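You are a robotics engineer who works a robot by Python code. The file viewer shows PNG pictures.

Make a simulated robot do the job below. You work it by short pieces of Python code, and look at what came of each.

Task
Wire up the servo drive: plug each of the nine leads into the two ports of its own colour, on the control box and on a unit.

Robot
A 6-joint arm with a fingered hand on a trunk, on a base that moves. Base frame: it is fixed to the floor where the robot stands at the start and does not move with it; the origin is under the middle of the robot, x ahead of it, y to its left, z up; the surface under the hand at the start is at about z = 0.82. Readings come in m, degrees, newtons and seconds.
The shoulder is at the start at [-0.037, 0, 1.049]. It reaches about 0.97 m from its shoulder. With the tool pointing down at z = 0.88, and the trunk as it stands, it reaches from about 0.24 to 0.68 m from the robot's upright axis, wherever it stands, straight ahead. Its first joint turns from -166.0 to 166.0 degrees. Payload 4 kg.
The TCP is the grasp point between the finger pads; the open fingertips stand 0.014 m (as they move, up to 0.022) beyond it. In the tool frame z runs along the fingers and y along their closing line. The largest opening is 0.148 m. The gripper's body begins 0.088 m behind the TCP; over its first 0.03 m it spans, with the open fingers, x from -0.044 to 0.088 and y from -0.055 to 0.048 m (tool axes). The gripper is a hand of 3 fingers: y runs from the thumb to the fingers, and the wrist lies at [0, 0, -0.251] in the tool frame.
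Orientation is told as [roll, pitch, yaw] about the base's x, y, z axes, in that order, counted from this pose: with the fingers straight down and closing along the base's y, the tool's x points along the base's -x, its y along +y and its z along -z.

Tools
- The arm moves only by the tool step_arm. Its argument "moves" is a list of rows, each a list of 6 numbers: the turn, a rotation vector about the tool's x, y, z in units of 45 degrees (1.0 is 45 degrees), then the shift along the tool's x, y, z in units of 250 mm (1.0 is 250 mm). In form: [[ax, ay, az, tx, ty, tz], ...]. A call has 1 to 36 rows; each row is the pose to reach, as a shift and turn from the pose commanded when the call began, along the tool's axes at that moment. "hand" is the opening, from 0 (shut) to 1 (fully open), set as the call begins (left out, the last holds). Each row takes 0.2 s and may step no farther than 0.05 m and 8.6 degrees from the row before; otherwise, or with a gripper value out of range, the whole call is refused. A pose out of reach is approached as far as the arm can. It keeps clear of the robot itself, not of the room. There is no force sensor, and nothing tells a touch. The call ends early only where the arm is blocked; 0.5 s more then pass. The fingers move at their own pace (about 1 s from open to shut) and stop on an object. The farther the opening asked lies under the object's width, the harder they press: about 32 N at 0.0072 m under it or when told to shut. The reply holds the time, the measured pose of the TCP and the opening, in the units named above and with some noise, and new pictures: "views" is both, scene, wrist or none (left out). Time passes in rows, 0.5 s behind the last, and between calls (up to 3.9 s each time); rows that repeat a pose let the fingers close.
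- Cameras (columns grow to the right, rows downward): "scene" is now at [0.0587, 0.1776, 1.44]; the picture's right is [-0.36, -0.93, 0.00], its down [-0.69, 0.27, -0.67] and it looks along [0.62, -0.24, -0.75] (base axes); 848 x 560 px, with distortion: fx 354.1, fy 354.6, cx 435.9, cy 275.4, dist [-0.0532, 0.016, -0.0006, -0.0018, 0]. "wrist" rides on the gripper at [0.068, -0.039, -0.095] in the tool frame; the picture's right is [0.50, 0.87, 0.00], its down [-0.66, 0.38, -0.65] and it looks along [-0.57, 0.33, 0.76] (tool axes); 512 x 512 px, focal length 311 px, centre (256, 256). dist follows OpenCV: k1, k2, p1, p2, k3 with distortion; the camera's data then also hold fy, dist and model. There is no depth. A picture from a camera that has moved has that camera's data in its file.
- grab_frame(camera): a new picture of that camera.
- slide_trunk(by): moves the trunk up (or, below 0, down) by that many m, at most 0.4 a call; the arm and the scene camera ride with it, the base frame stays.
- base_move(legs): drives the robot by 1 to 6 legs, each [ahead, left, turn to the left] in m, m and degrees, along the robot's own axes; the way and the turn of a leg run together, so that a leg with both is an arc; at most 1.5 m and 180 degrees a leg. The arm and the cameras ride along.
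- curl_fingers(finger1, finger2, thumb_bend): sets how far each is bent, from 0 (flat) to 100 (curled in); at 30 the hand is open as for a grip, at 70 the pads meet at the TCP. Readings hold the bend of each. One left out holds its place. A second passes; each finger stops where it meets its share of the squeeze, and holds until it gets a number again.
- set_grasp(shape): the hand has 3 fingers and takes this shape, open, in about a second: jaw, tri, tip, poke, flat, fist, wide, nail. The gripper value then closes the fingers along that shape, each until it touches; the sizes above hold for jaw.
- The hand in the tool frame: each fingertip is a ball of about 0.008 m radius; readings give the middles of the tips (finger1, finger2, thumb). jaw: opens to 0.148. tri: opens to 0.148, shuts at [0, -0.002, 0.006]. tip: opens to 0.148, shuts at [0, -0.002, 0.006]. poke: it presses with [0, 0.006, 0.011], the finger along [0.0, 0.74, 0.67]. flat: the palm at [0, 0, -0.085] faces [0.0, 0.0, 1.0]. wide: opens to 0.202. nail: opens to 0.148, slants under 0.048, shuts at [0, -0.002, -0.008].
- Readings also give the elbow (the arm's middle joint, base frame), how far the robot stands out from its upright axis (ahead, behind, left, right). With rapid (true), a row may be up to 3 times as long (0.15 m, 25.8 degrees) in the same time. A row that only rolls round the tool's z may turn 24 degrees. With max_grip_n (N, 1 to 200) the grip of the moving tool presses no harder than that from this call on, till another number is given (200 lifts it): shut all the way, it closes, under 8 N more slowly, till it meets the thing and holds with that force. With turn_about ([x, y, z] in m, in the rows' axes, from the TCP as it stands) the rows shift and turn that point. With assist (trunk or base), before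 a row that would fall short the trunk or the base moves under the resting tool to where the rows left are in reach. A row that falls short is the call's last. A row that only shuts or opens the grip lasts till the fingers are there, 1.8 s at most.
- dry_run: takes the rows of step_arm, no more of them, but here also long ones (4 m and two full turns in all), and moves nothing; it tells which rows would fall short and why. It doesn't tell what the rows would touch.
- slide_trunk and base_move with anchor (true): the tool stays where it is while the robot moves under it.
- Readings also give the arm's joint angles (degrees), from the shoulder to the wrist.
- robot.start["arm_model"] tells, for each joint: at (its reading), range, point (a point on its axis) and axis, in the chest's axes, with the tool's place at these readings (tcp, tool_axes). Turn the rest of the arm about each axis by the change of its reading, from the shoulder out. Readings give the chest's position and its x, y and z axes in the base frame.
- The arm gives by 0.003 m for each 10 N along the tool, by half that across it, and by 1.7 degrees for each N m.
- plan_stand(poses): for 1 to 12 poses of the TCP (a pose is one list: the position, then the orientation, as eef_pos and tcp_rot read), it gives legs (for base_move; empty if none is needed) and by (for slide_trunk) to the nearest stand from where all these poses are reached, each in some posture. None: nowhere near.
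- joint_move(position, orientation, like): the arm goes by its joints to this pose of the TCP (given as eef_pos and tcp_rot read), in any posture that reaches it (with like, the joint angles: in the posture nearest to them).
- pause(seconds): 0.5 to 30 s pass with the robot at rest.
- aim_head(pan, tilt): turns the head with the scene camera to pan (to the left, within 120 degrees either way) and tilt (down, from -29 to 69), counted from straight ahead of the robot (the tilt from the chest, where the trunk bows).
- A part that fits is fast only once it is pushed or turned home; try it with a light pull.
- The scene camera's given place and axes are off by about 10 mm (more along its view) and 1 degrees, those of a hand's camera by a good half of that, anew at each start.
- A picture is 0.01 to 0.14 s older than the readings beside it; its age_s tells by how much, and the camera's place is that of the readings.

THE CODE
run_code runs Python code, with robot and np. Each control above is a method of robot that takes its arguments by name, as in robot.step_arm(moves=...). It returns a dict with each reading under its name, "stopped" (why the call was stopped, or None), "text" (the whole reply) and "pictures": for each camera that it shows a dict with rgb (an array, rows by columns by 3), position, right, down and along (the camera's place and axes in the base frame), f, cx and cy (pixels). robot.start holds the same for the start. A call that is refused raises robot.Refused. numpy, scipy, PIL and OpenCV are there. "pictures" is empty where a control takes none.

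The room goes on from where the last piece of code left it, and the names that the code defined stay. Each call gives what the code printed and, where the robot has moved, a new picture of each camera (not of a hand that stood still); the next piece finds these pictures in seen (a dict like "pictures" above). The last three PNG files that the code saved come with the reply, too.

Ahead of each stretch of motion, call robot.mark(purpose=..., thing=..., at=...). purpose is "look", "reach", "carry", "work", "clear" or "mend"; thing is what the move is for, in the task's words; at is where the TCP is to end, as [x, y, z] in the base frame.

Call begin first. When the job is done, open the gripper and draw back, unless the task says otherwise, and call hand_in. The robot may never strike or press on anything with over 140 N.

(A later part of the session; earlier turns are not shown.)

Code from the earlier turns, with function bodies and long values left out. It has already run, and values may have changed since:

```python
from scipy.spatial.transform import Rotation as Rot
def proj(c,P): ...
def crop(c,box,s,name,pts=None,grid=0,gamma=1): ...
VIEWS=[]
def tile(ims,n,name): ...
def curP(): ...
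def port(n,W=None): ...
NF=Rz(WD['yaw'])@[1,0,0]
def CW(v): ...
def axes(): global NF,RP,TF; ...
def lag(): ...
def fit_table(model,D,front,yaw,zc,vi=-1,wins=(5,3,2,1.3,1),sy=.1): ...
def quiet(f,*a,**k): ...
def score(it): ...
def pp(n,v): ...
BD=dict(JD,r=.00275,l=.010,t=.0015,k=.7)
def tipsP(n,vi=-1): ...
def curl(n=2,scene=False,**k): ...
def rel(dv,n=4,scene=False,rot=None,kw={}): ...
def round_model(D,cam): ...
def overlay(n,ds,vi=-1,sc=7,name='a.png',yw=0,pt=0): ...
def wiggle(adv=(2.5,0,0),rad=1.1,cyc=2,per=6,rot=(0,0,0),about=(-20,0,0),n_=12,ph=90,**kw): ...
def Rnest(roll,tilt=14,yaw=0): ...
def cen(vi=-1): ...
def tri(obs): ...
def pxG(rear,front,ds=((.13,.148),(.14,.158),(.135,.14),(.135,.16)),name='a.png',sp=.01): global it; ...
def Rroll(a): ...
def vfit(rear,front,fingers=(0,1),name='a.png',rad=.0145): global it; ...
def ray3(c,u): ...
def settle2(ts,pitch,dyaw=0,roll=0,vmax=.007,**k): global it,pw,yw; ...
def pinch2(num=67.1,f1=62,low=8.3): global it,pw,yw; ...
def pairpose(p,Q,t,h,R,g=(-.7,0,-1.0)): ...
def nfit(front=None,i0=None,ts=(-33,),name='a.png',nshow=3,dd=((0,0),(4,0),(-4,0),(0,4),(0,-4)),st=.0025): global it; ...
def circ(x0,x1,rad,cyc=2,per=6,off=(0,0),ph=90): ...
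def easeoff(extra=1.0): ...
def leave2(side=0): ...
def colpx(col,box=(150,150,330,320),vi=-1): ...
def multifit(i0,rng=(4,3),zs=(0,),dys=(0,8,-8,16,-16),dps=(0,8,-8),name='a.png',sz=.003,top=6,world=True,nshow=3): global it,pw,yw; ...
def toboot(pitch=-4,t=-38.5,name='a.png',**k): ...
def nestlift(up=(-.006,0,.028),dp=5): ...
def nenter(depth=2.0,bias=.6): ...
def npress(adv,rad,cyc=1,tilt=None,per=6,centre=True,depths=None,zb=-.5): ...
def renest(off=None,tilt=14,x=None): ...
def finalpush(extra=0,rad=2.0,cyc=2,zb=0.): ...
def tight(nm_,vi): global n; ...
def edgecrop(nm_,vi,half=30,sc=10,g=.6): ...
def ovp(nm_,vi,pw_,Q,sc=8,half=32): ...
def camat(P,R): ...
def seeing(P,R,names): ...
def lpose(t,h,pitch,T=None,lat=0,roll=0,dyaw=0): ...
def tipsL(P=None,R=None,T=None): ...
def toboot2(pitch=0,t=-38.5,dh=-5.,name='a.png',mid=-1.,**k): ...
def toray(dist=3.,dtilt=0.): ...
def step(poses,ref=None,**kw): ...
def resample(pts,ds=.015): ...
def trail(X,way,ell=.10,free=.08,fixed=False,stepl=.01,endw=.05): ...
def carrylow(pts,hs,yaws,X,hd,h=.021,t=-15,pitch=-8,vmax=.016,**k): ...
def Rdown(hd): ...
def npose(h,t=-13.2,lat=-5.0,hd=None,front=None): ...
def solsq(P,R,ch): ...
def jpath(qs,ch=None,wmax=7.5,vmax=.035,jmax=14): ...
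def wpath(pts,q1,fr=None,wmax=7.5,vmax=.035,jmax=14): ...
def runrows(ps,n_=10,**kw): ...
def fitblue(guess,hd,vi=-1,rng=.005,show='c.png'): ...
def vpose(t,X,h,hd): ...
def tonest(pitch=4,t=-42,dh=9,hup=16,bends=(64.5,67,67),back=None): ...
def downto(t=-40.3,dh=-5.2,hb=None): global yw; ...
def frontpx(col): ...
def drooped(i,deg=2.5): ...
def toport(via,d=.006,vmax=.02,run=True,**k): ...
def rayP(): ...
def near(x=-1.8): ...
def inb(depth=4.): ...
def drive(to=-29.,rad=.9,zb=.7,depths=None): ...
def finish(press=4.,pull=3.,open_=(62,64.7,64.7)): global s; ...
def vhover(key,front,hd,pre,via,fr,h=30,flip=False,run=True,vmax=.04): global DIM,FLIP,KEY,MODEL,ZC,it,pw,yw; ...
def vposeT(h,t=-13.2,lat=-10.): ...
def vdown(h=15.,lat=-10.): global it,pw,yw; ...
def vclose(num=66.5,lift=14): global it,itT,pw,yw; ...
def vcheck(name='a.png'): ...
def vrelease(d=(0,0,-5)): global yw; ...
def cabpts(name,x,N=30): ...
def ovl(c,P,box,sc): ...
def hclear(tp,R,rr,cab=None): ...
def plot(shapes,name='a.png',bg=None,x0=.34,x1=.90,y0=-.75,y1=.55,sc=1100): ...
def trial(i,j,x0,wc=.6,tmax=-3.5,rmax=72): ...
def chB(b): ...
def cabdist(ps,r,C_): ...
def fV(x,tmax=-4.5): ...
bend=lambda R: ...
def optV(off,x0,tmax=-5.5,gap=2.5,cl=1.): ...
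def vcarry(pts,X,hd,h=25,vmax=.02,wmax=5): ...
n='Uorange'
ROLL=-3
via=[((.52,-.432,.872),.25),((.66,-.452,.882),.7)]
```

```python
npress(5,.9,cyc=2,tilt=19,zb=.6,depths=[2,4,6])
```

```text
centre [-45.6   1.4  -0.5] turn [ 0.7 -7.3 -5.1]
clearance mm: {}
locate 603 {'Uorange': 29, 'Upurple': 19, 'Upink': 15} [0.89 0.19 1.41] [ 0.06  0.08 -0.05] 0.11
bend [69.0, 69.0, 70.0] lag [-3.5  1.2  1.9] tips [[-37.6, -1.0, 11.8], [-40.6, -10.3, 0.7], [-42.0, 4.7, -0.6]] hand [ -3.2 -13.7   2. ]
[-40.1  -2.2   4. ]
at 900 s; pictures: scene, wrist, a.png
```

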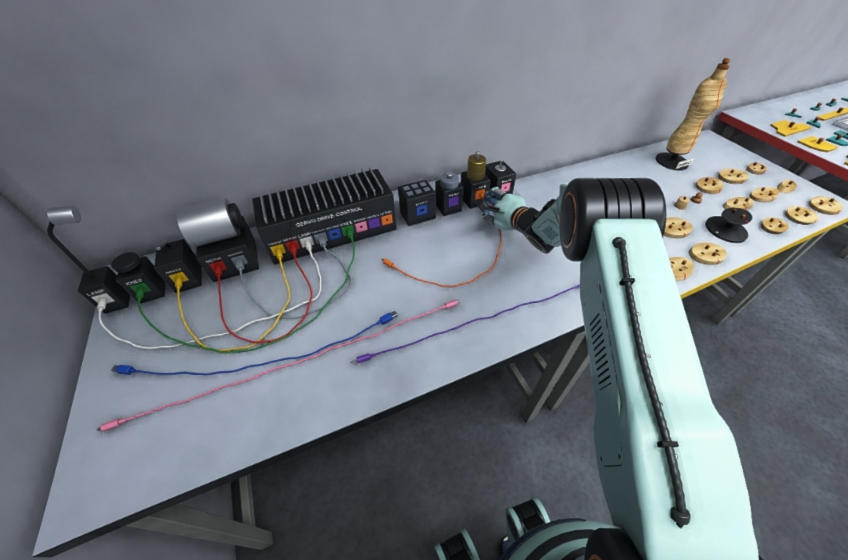

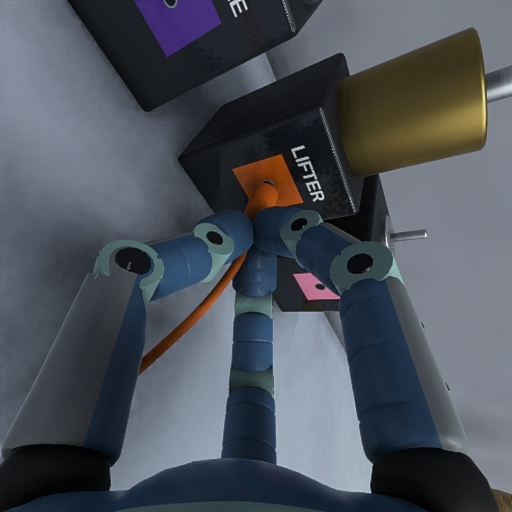

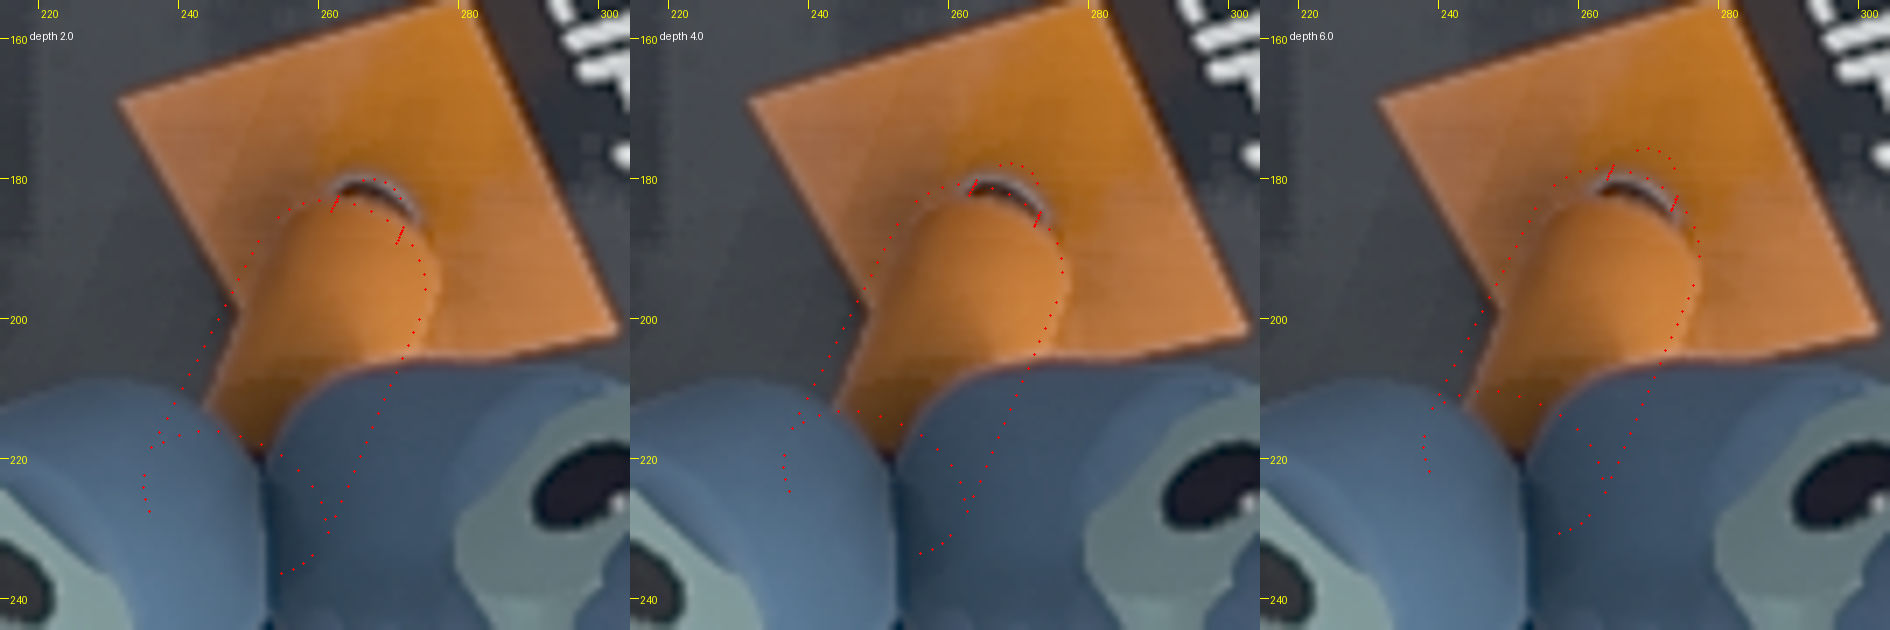

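```python
npress(1.5,.7,cyc=1,tilt=13,zb=.4,depths=[2,4,6])
```

```text
centre [-40.1  -2.2   4. ] turn [ 0.3 -6.2 -0.2]
clearance mm: {}
locate 604 {'Uorange': 27, 'Upurple': 21, 'Upink': 14} [2.38 0.8  1.6 ] [ 0.06 -0.    0.08] 0.07
bend [70.0, 68.0, 70.0] lag [-2.6  0.2  1.1] tips [[-36.5, 0.4, 6.5], [-37.6, -7.0, -7.9], [-37.1, 8.6, -7.9]] hand [ -3.4 -20.3   1.7]
[-37.1   0.7  -3.1]
at 901 s; pictures: scene, wrist, a.png
```

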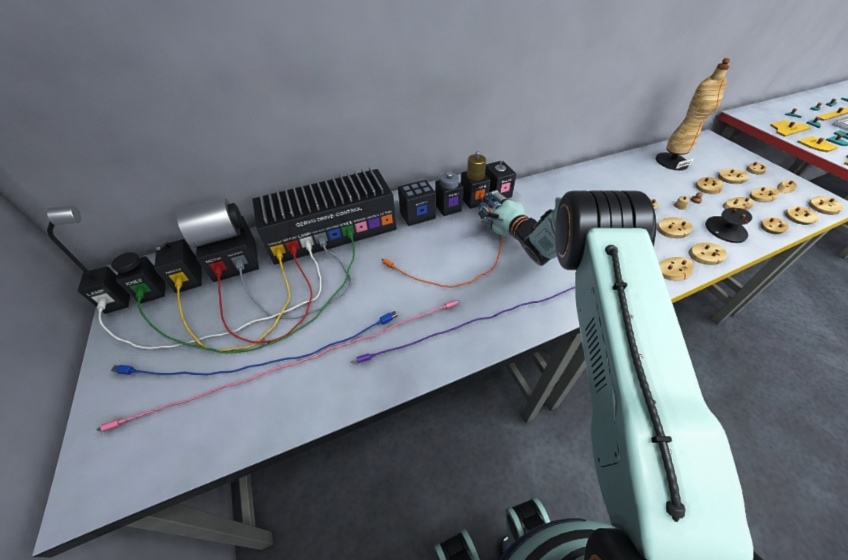

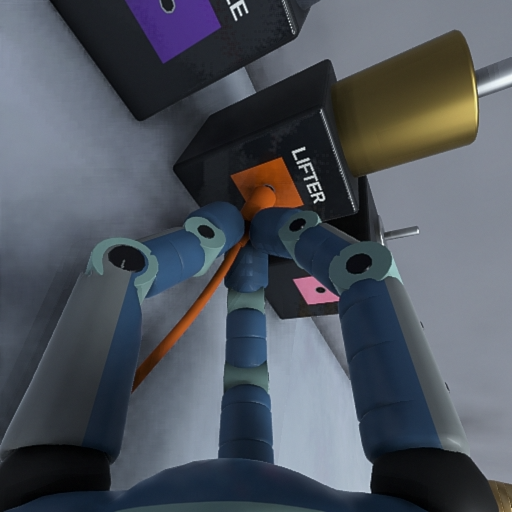

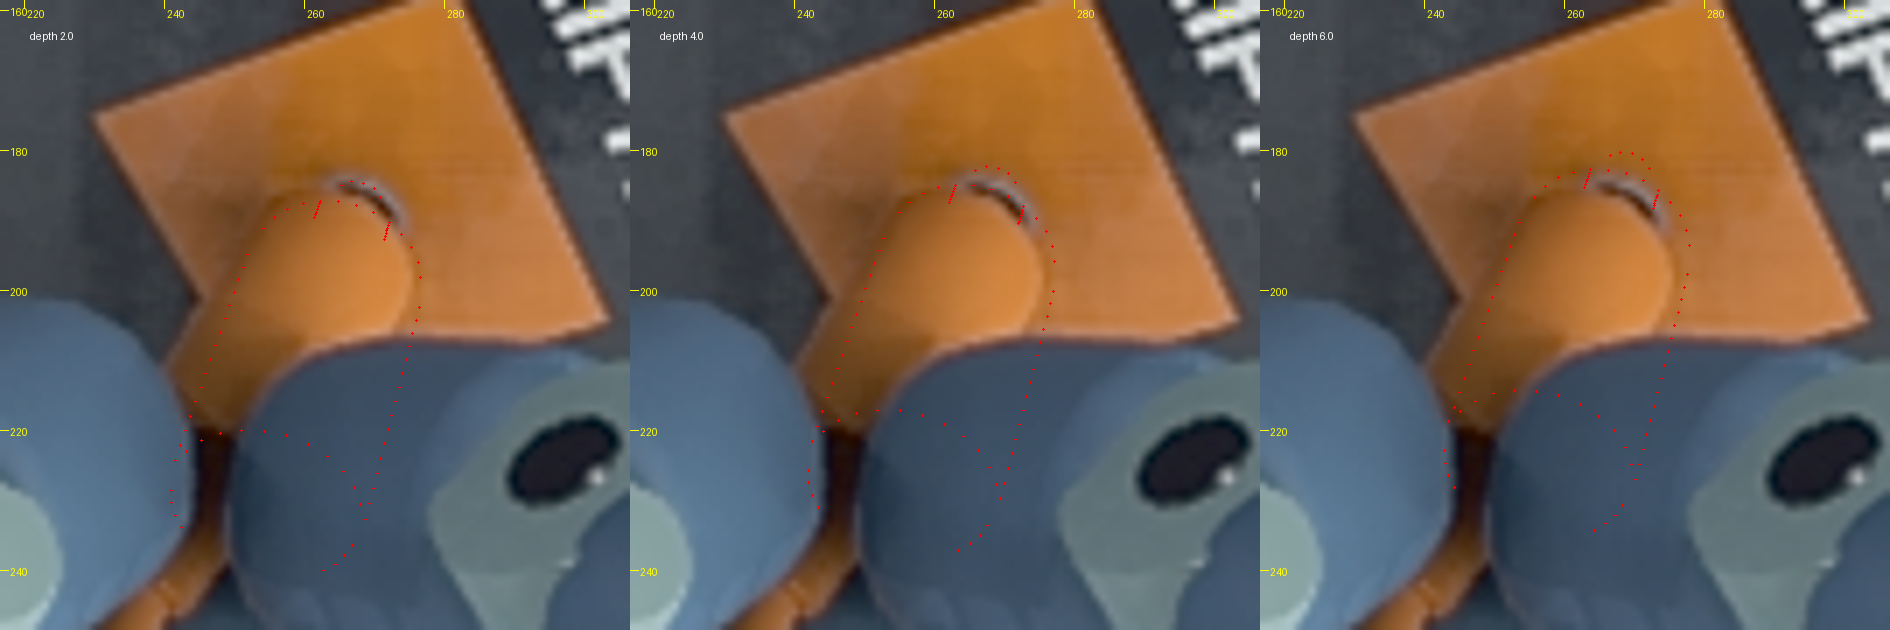

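```python
wiggle(adv=(2,-.4,2.2),rad=1.1,cyc=2,about=tuple(cen()));print(cen());overlay(n,[4,6,8],sc=7)
```

```text
clearance mm: {}
locate 605 {'Uorange': 28, 'Upurple': 23, 'Upink': 15} [ 1.3  -0.21  1.3 ] [0.03 0.03 0.04] 0.06
bend [69.0, 68.0, 70.0] lag [-4.5  1.1  1.4] tips [[-35.9, -0.5, 8.7], [-37.9, -10.4, -1.7], [-37.8, 6.9, -3.4]] hand [ -3.3 -20.4   1.7]
[-37.2  -1.3   1.2]
at 904 s; pictures: scene, wrist, a.png
```

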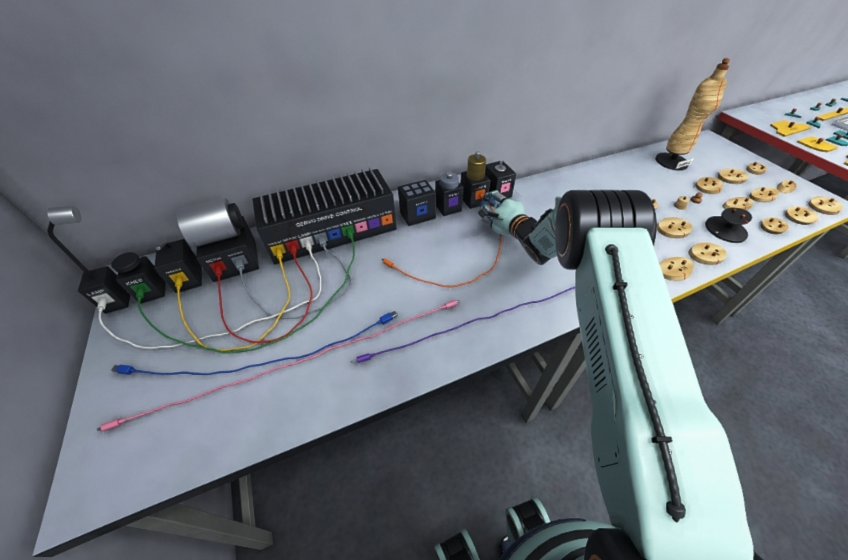

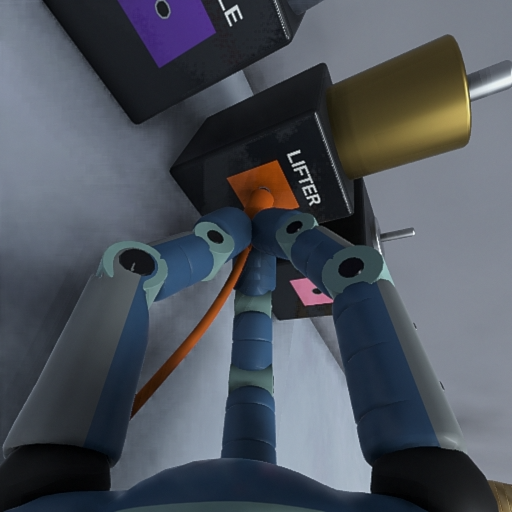

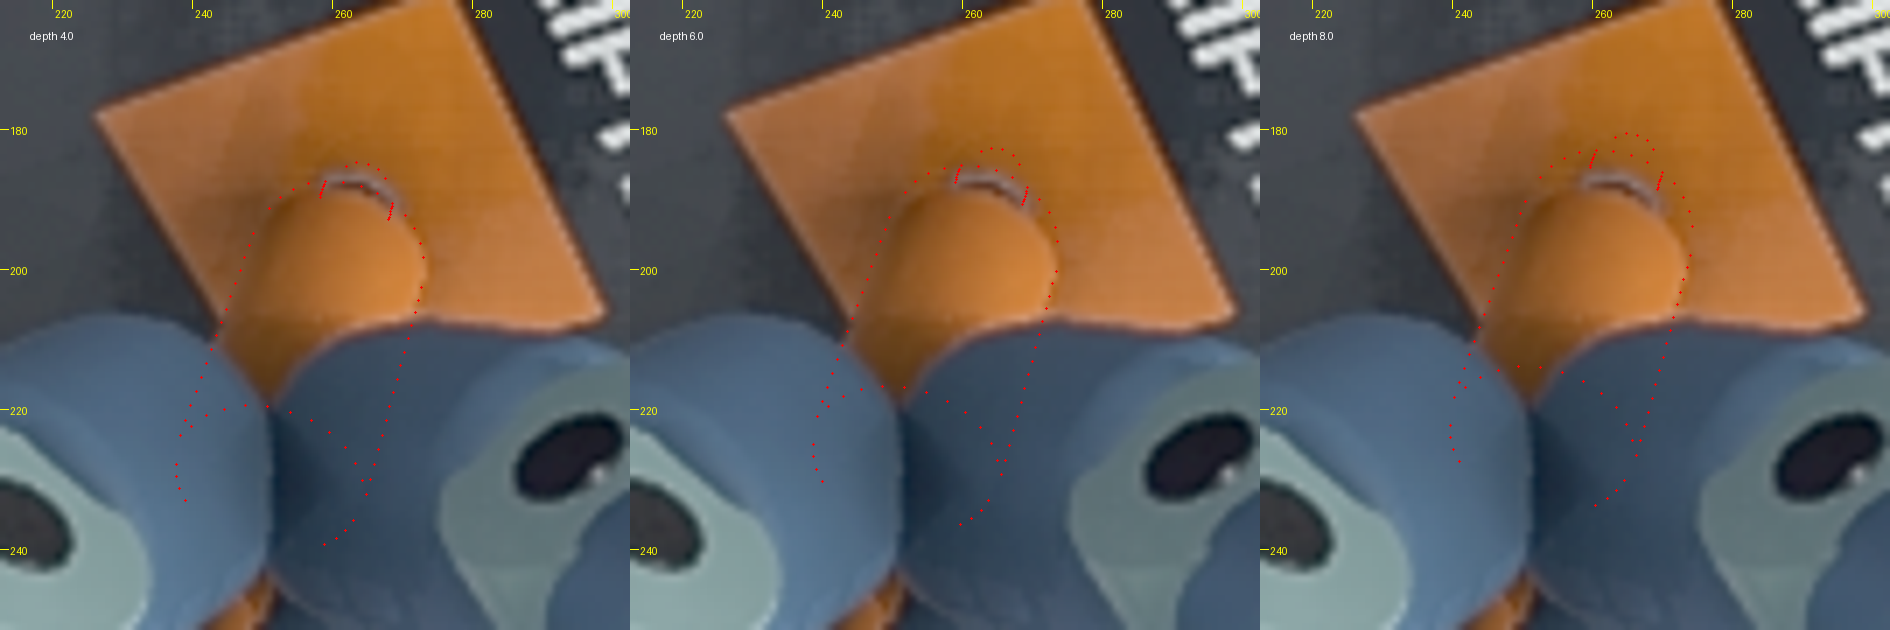

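```python
c=cen();P,R=curP();rot=RP.T@Rot.from_matrix(Rnest(ROLL,10.5)@R.T).as_rotvec(degrees=True)
wiggle(adv=(5.5,.7,-.3),rad=.9,cyc=2,rot=rot,about=tuple(c));print(cen());overlay(n,[5,7,8.7],sc=7)
```

```text
clearance mm: {}
locate 606 {'Uorange': 26, 'Upurple': 23, 'Upink': 19} [2.47 0.35 1.13] [ 0.1   0.06 -0.03] 0.11
bend [69.0, 68.0, 70.0] lag [-5.7  0.1  1.4] tips [[-32.1, 1.1, 9.0], [-32.6, -7.6, -3.9], [-32.3, 8.0, -5.2]] hand [ -3.3 -22.3   1.7]
[-32.3   0.5  -0. ]
at 907 s; pictures: scene, wrist, a.png
```

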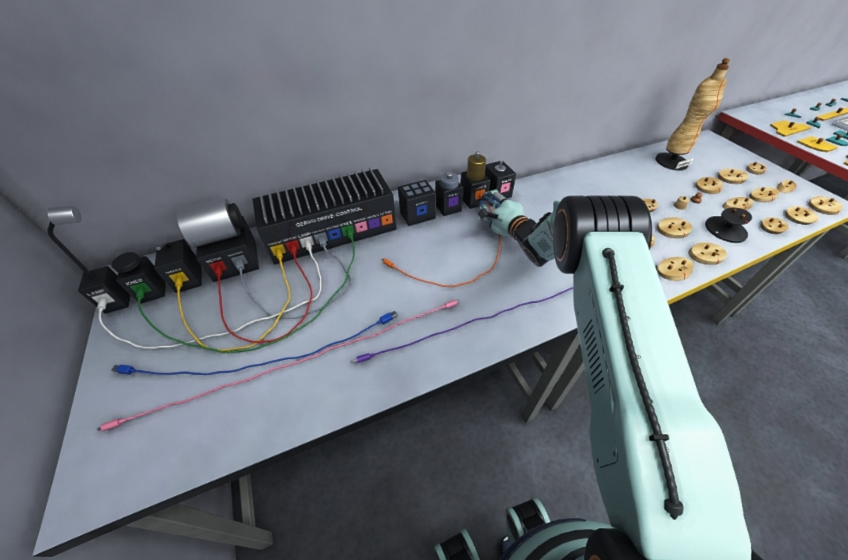

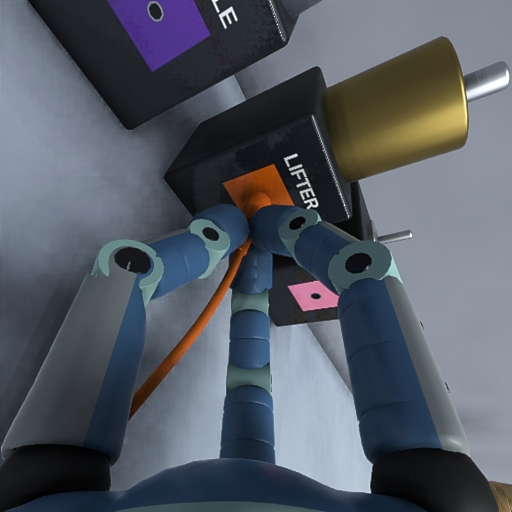

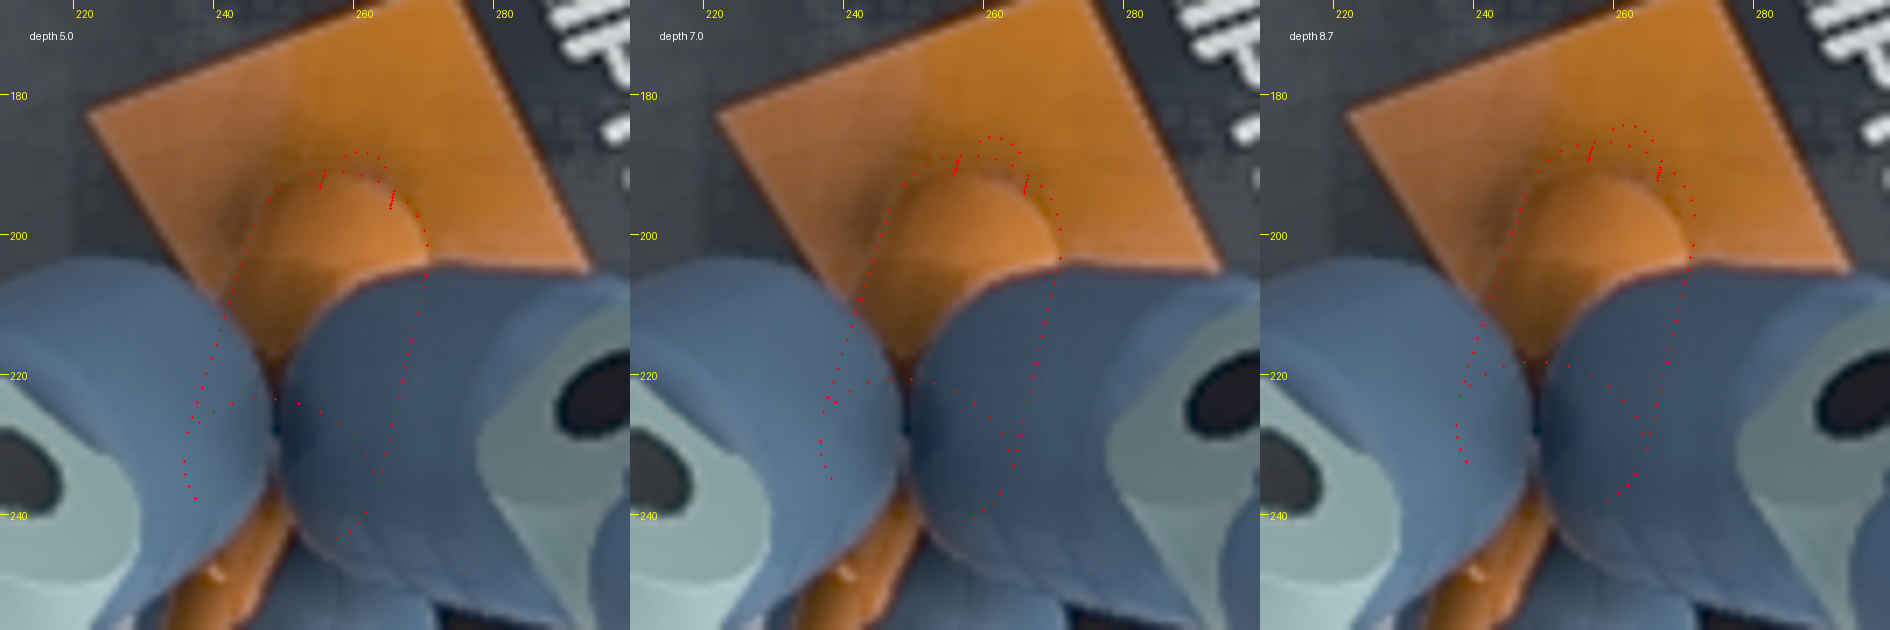

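```python
c=cen();wiggle(adv=(4.5,-.2,.4),rad=.9,cyc=2,about=tuple(c));print(cen());overlay(n,[5,7,8.7],sc=7)
```

```text
clearance mm: {}
locate 607 {'Uorange': 23, 'Upurple': 25, 'Upink': 23} [0.88 0.34 0.52] [ 0.06  0.05 -0.05] 0.1
bend [70.0, 68.0, 70.0] lag [-6.2  0.5  2. ] tips [[-28.1, 1.4, 10.1], [-29.9, -9.5, -3.3], [-29.8, 8.1, -3.8]] hand [ -3.3 -22.6   1.8]
[-29.3   0.    1. ]
at 910 s; pictures: scene, wrist, a.png
```

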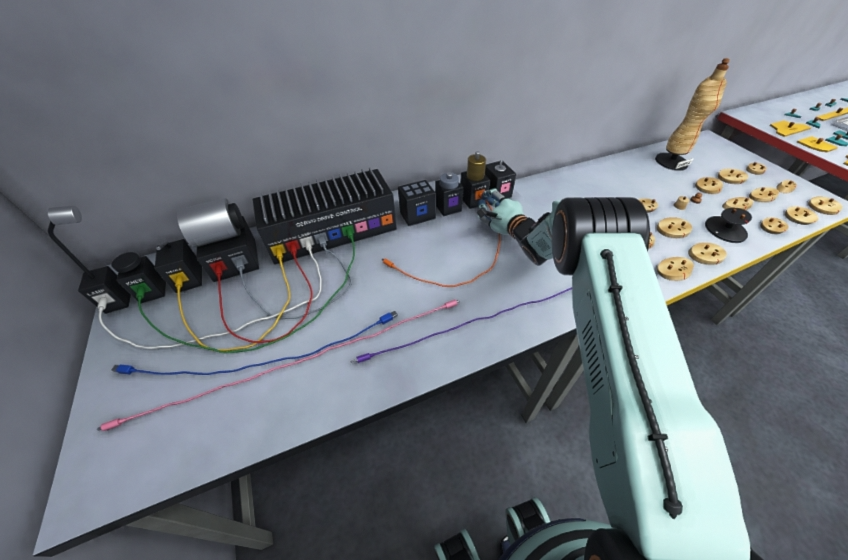

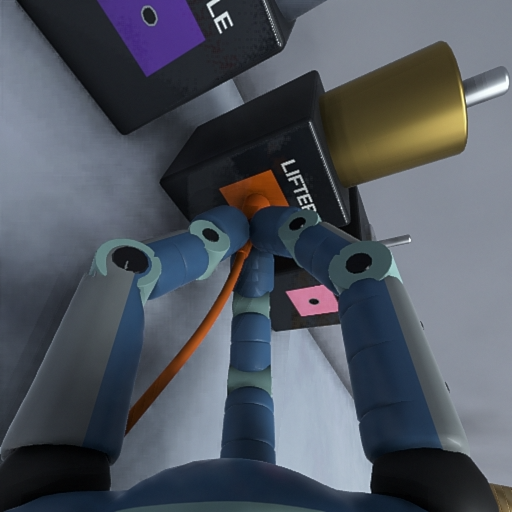

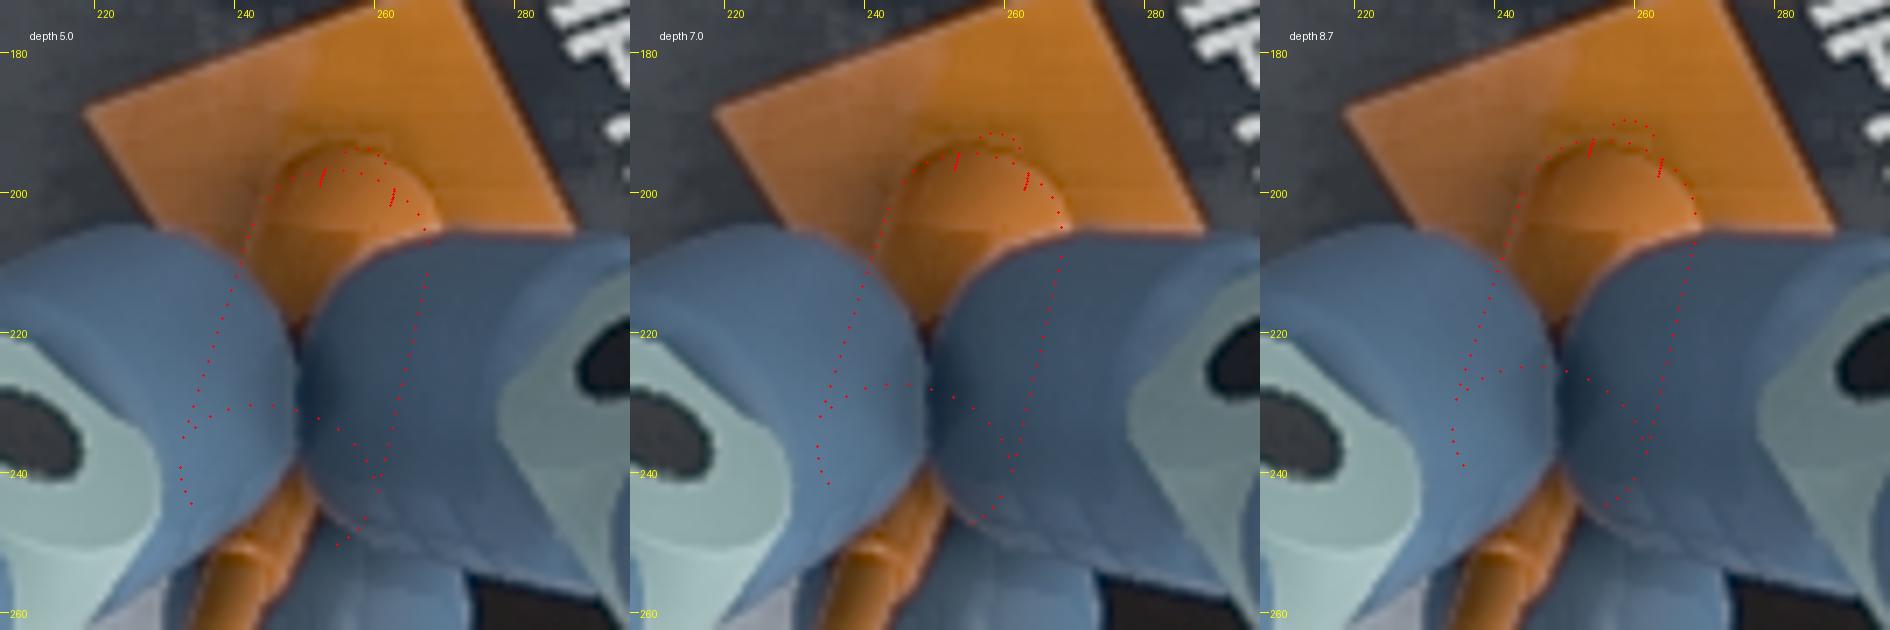

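```python
c=cen();wiggle(adv=(4.,.2,-.3),rad=.9,cyc=1,about=tuple(c));print(cen());overlay(n,[7.7,8.7,9.5],sc=7)
```

```text
clearance mm: {}
locate 608 {'Uorange': 22, 'Upurple': 25, 'Upink': 25} [1.36 0.2  1.01] [0.04 0.01 0.04] 0.06
bend [67.0, 68.0, 70.0] lag [-9.7  1.3  1.6] tips [[-24.9, -0.0, 10.7], [-28.6, -9.4, -3.6], [-29.8, 6.9, -2.6]] hand [ -3.3 -22.4   1.8]
[-27.8  -0.8   1.5]
at 912 s; pictures: scene, wrist, a.png
```

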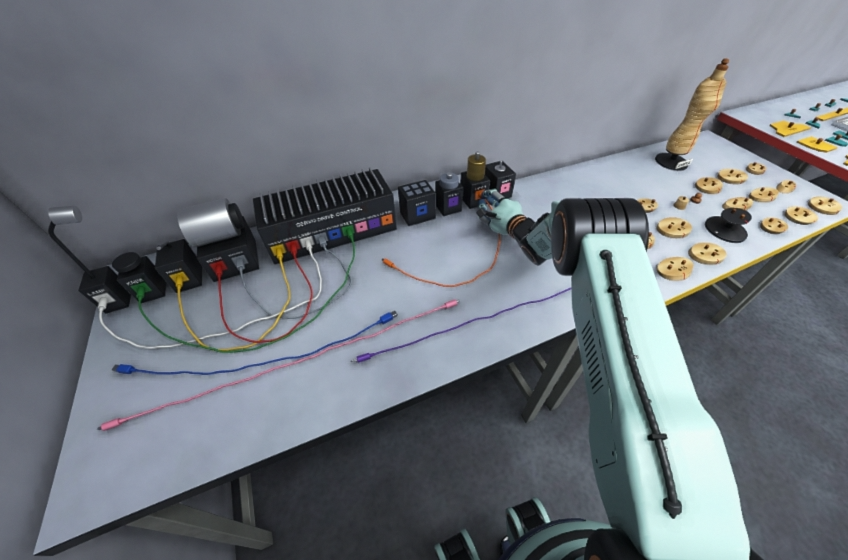

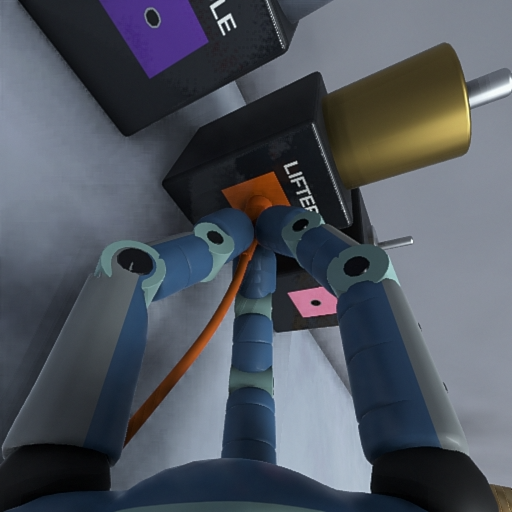

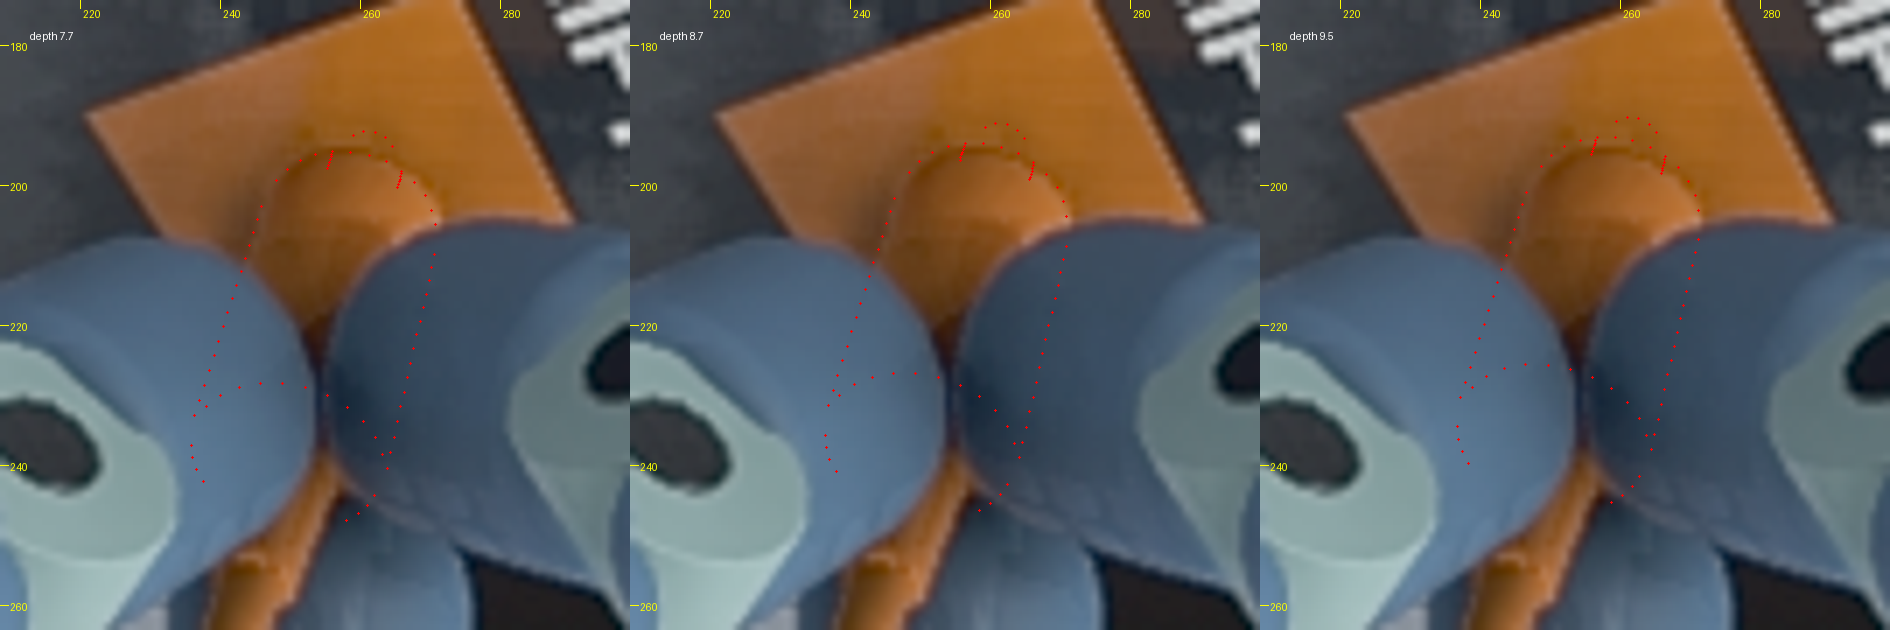

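```python
l=lag();rel([(l[0]*.5,0,0),(l[0]-1.3,0,-.5),(l[0]-3,0,-.5)],n=8);print('ring',cen());overlay(n,[6.7,7.7,8.7],sc=7,name='b.png')
curl(finger1=62,finger2=64.7,thumb_bend=64.7,n=14);s=tight(n,len(VIEWS)-1);overlay(n,[6.7,7.7,8.7],sc=7)
```

```text
locate 609 {'Uorange': 23, 'Upurple': 25, 'Upink': 20} [ 1.78 -1.    0.42] [ 0.03  0.04 -0.  ] 0.07
moved [-2.45 -0.56  0.24] asked [-12.7   0.   -0.5] lag [0.5 0.7 2.3] tips [[5.6, 3.4, 11.9], [-0.1, -7.7, -0.3], [-0.2, 10.7, -1.8]]
ring [-32.4   2.9  -0. ]
locate 610 {'Uorange': 20, 'Upurple': 25, 'Upink': 44} [ 1.19 -0.48  0.24] [ 0.06  0.02 -0.01] 0.12
bend [62.0, 64.0, 63.0] tips [[15.1, -0.2, 23.8], [-2.5, -16.6, -4.3], [-2.7, 17.6, -3.8]] lag [-0.5  1.2  1.8]
Uorange 610 depth 7.82 [ 0.2 -2.3 -4. ] rear [-27.2   1.9  -1. ] sc 47 0.21
at 914 s; pictures: scene, wrist, b.png, a.png
```

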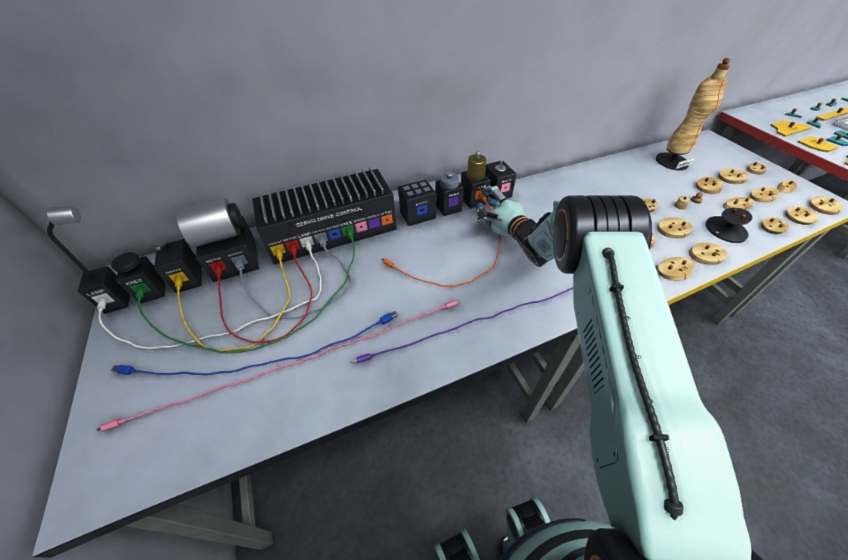

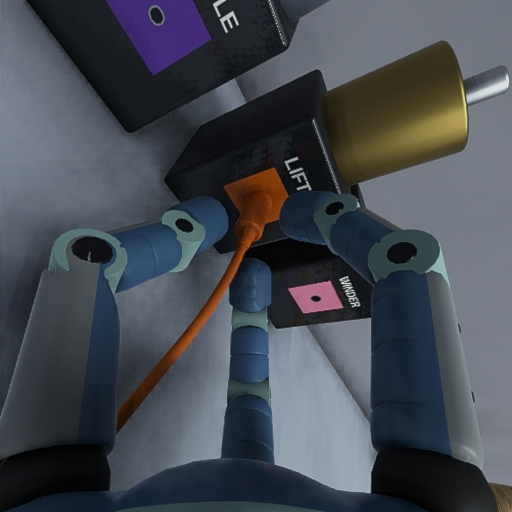

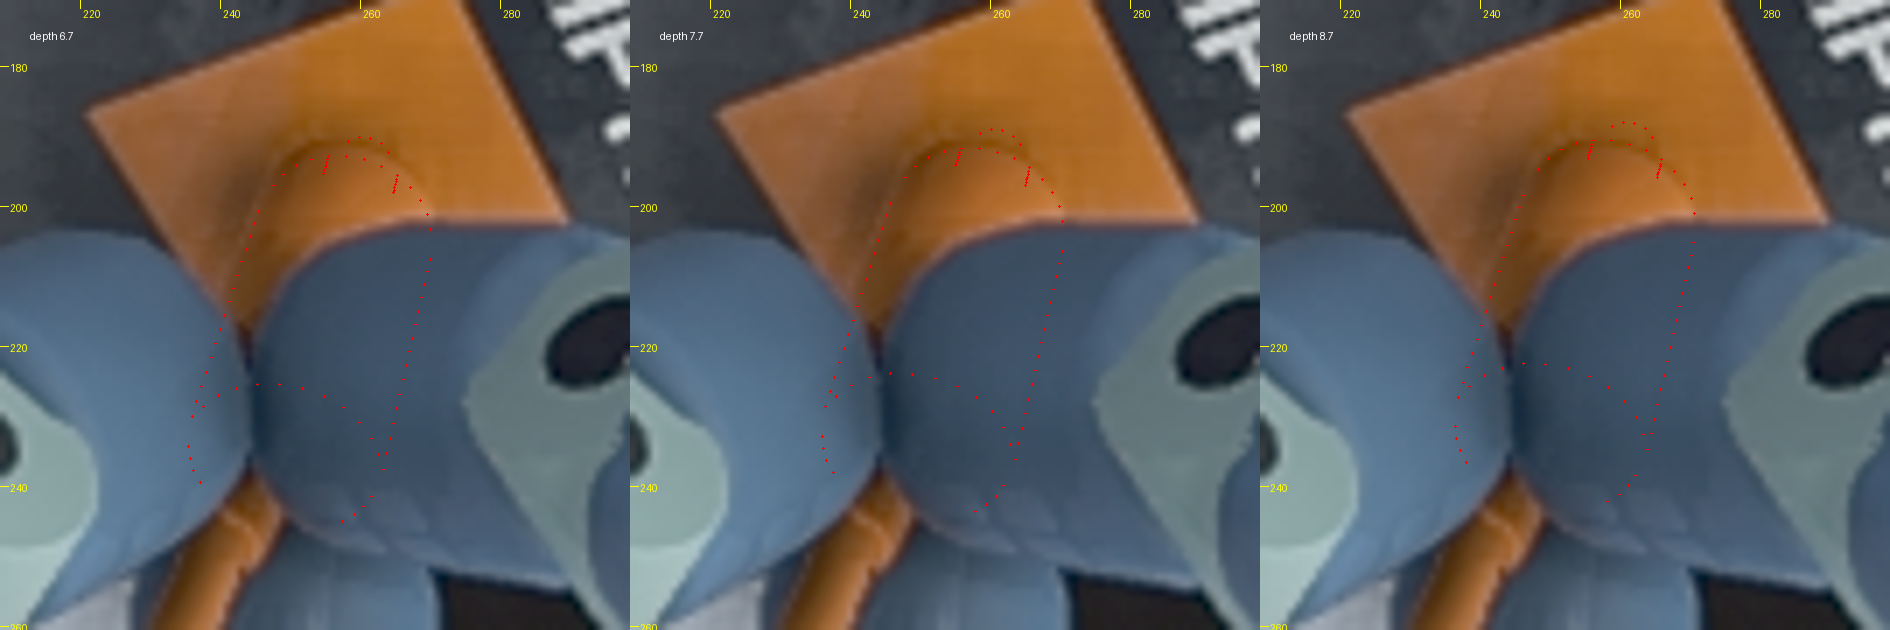

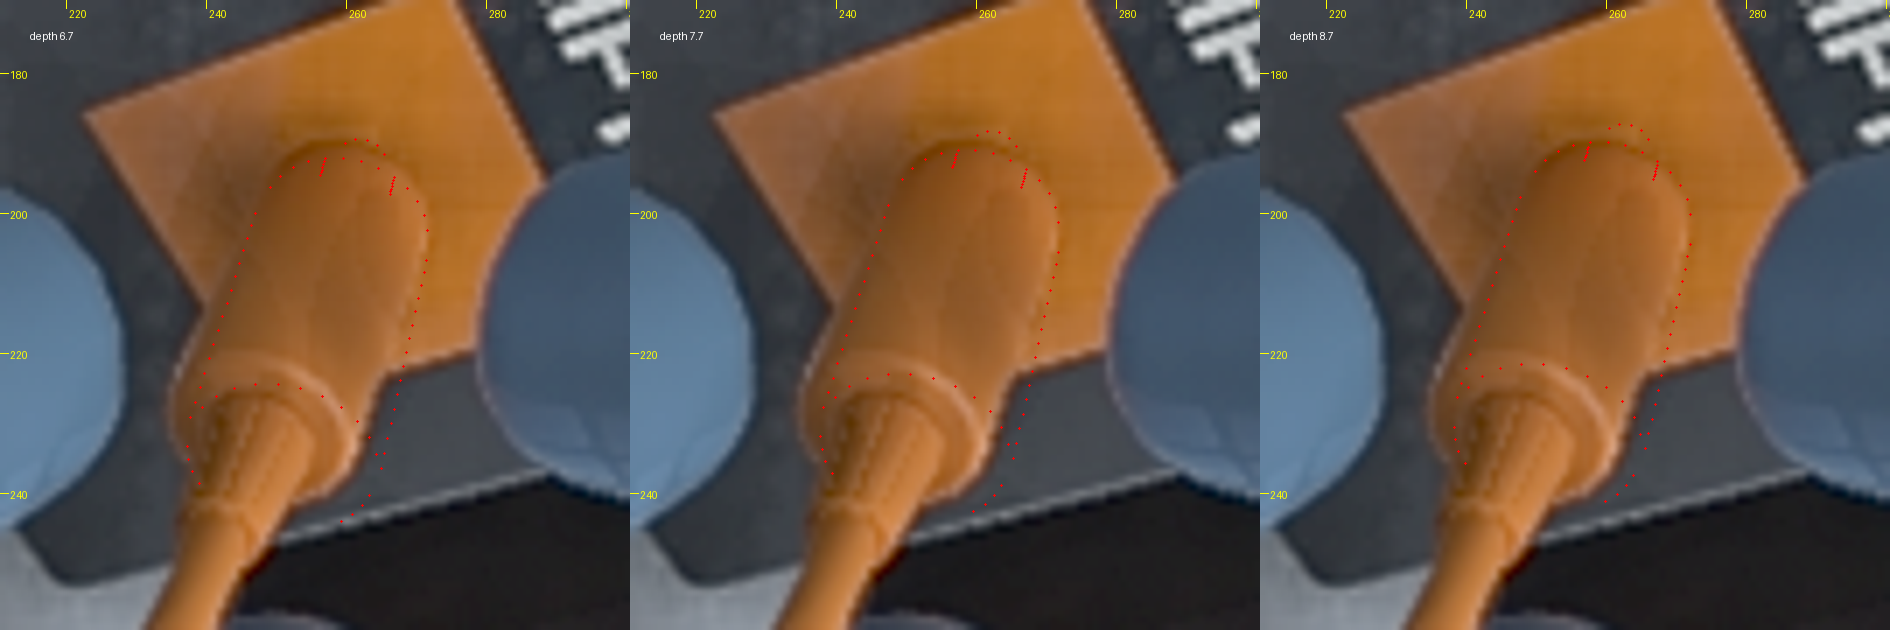

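```python
import time
for nm_ in ('Ured','Cred'):
    L_=[]
    for vi in range(330,545):
        r=VIEWS[vi]['r'];p=np.array(r['eef_pos'])
        if np.linalg.norm(p-pp(nm_,(-33,0,0)))<.02: L_.append(vi)
    print(nm_,L_)
    for vi in L_[-7:]:
        b=VIEWS[vi]['r']['bend'];print('  ',vi,b,tipsP(nm_,vi).mean(0).round(1),end=' ')
        if b[0]<66: tight(nm_,vi)
        else: print()
```

```text
Ured [412, 413, 414, 415, 416, 417, 418, 419, 420, 421, 422, 423, 424, 425, 426, 427, 428, 429, 430]
   424 [62.0, 66.0, 65.0] [-30.1   0.8   0.9] Ured 424 depth 8.82 [-0.1 -2.9  2.6] rear [-26.2  -1.2  -1.4] sc 44 0.4
   425 [62.0, 66.0, 65.0] [-39.6  -1.3   0.8] Ured 425 depth 8.43 [-0.1 -2.9  2.2] rear [-26.6  -1.   -1.4] sc 47 0.16
   426 [69.0, 69.0, 70.0] [-39.4  -1.8  -0.2] 
   427 [71.0, 68.0, 69.0] [-31.    1.2   1.1] 
   428 [69.0, 68.0, 70.0] [-32.   -1.3   2.7] 
   429 [62.0, 65.0, 64.0] [-32.3   1.2   2.8] Ured 429 depth 8.55 [0.1 3.1 1.9] rear [-26.5  -0.9   1.6] sc 44 0.2
   430 [62.0, 64.0, 64.0] [-32.3   0.7   2.6] Ured 430 depth 8.79 [0.1 2.8 2.3] rear [-26.2  -1.1   1.4] sc 45 0.22
Cred [455, 456, 477, 478, 479, 480, 481, 482]
   456 [72.0, 69.0, 70.0] [-38.3   0.8   1.1] 
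   477 [70.0, 70.0, 69.0] [-41.9   0.2   0.3] 
   478 [70.0, 69.0, 70.0] [-31.7   0.4   0.2] 
   479 [70.0, 68.0, 70.0] [-30.9  -0.5   1.2] 
   480 [70.0, 69.0, 68.0] [-32.7   2.    0.5] 
   481 [62.0, 65.0, 65.0] [-33.3   1.8   3.1] Cred 481 depth 9.57 [-0.1 -2.   3.6] rear [-25.4  -1.6  -0.9] sc 38 0.24
   482 [62.0, 64.0, 64.0] [-33.5   1.4   2.9] Cred 482 depth 9.58 [-0.1 -1.8  3.5] rear [-25.4  -1.6  -0.8] sc 40 0.21
at 914 s; pictures: none, as the robot has not moved
```

```python
ims=[]
for nm_,vi in (('Ured',430),('Cred',482),('Uorange',610),('Cgreen',557)):
    c=CW(VIEWS[vi]);m=proj(c,port(nm_)-NF*.012);im=crop(c,(m[0]-38,m[1]-38,m[0]+38,m[1]+45),6,None,gamma=.6,grid=200);ims.append(im)
tile(ims,4,'a.png')
```

```text
at 914 s; pictures: a.png
```

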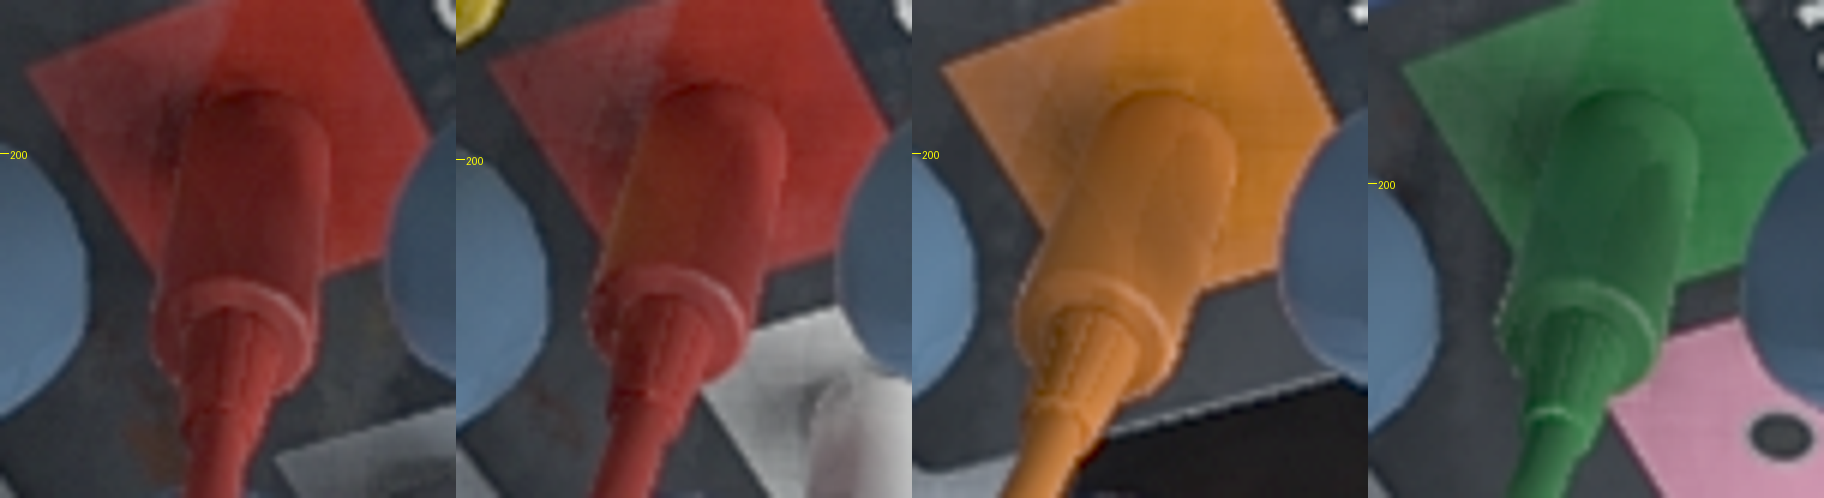

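```python
V_=[(559,(.8015,-.0782),-93.6),(565,(.8019,-.0782),-93.9),(572,(.758,-.1745),-106.7),(575,(.7586,-.1743),-107.1)]
for R_ in (.0060,.0062,.0064,.0065,.0066):
    row=[]
    for L_ in (.0254,.026,.0264,.027):
        D=dict(BD,R=R_,L=L_);t=0
        for vi,fr,a in V_:
            _,_,i_=quiet(fit_table,round_model,D,fr,a,R_,vi=vi,wins=(2,1.3,1));t+=score(i_)
        row.append(round(t,1))
    print(R_,row)
```

```text
0.006 [np.float64(156.6), np.float64(171.2), np.float64(188.3), np.float64(197.3)]
0.0062 [np.float64(176.8), np.float64(206.9), np.float64(221.5), np.float64(215.5)]
0.0064 [np.float64(179.4), np.float64(206.6), np.float64(213.3), np.float64(208.8)]
0.0065 [np.float64(169.5), np.float64(193.0), np.float64(196.9), np.float64(186.4)]
0.0066 [np.float64(158.4), np.float64(179.3), np.float64(179.6), np.float64(173.2)]
at 914 s; pictures: none, as the robot has not moved
```

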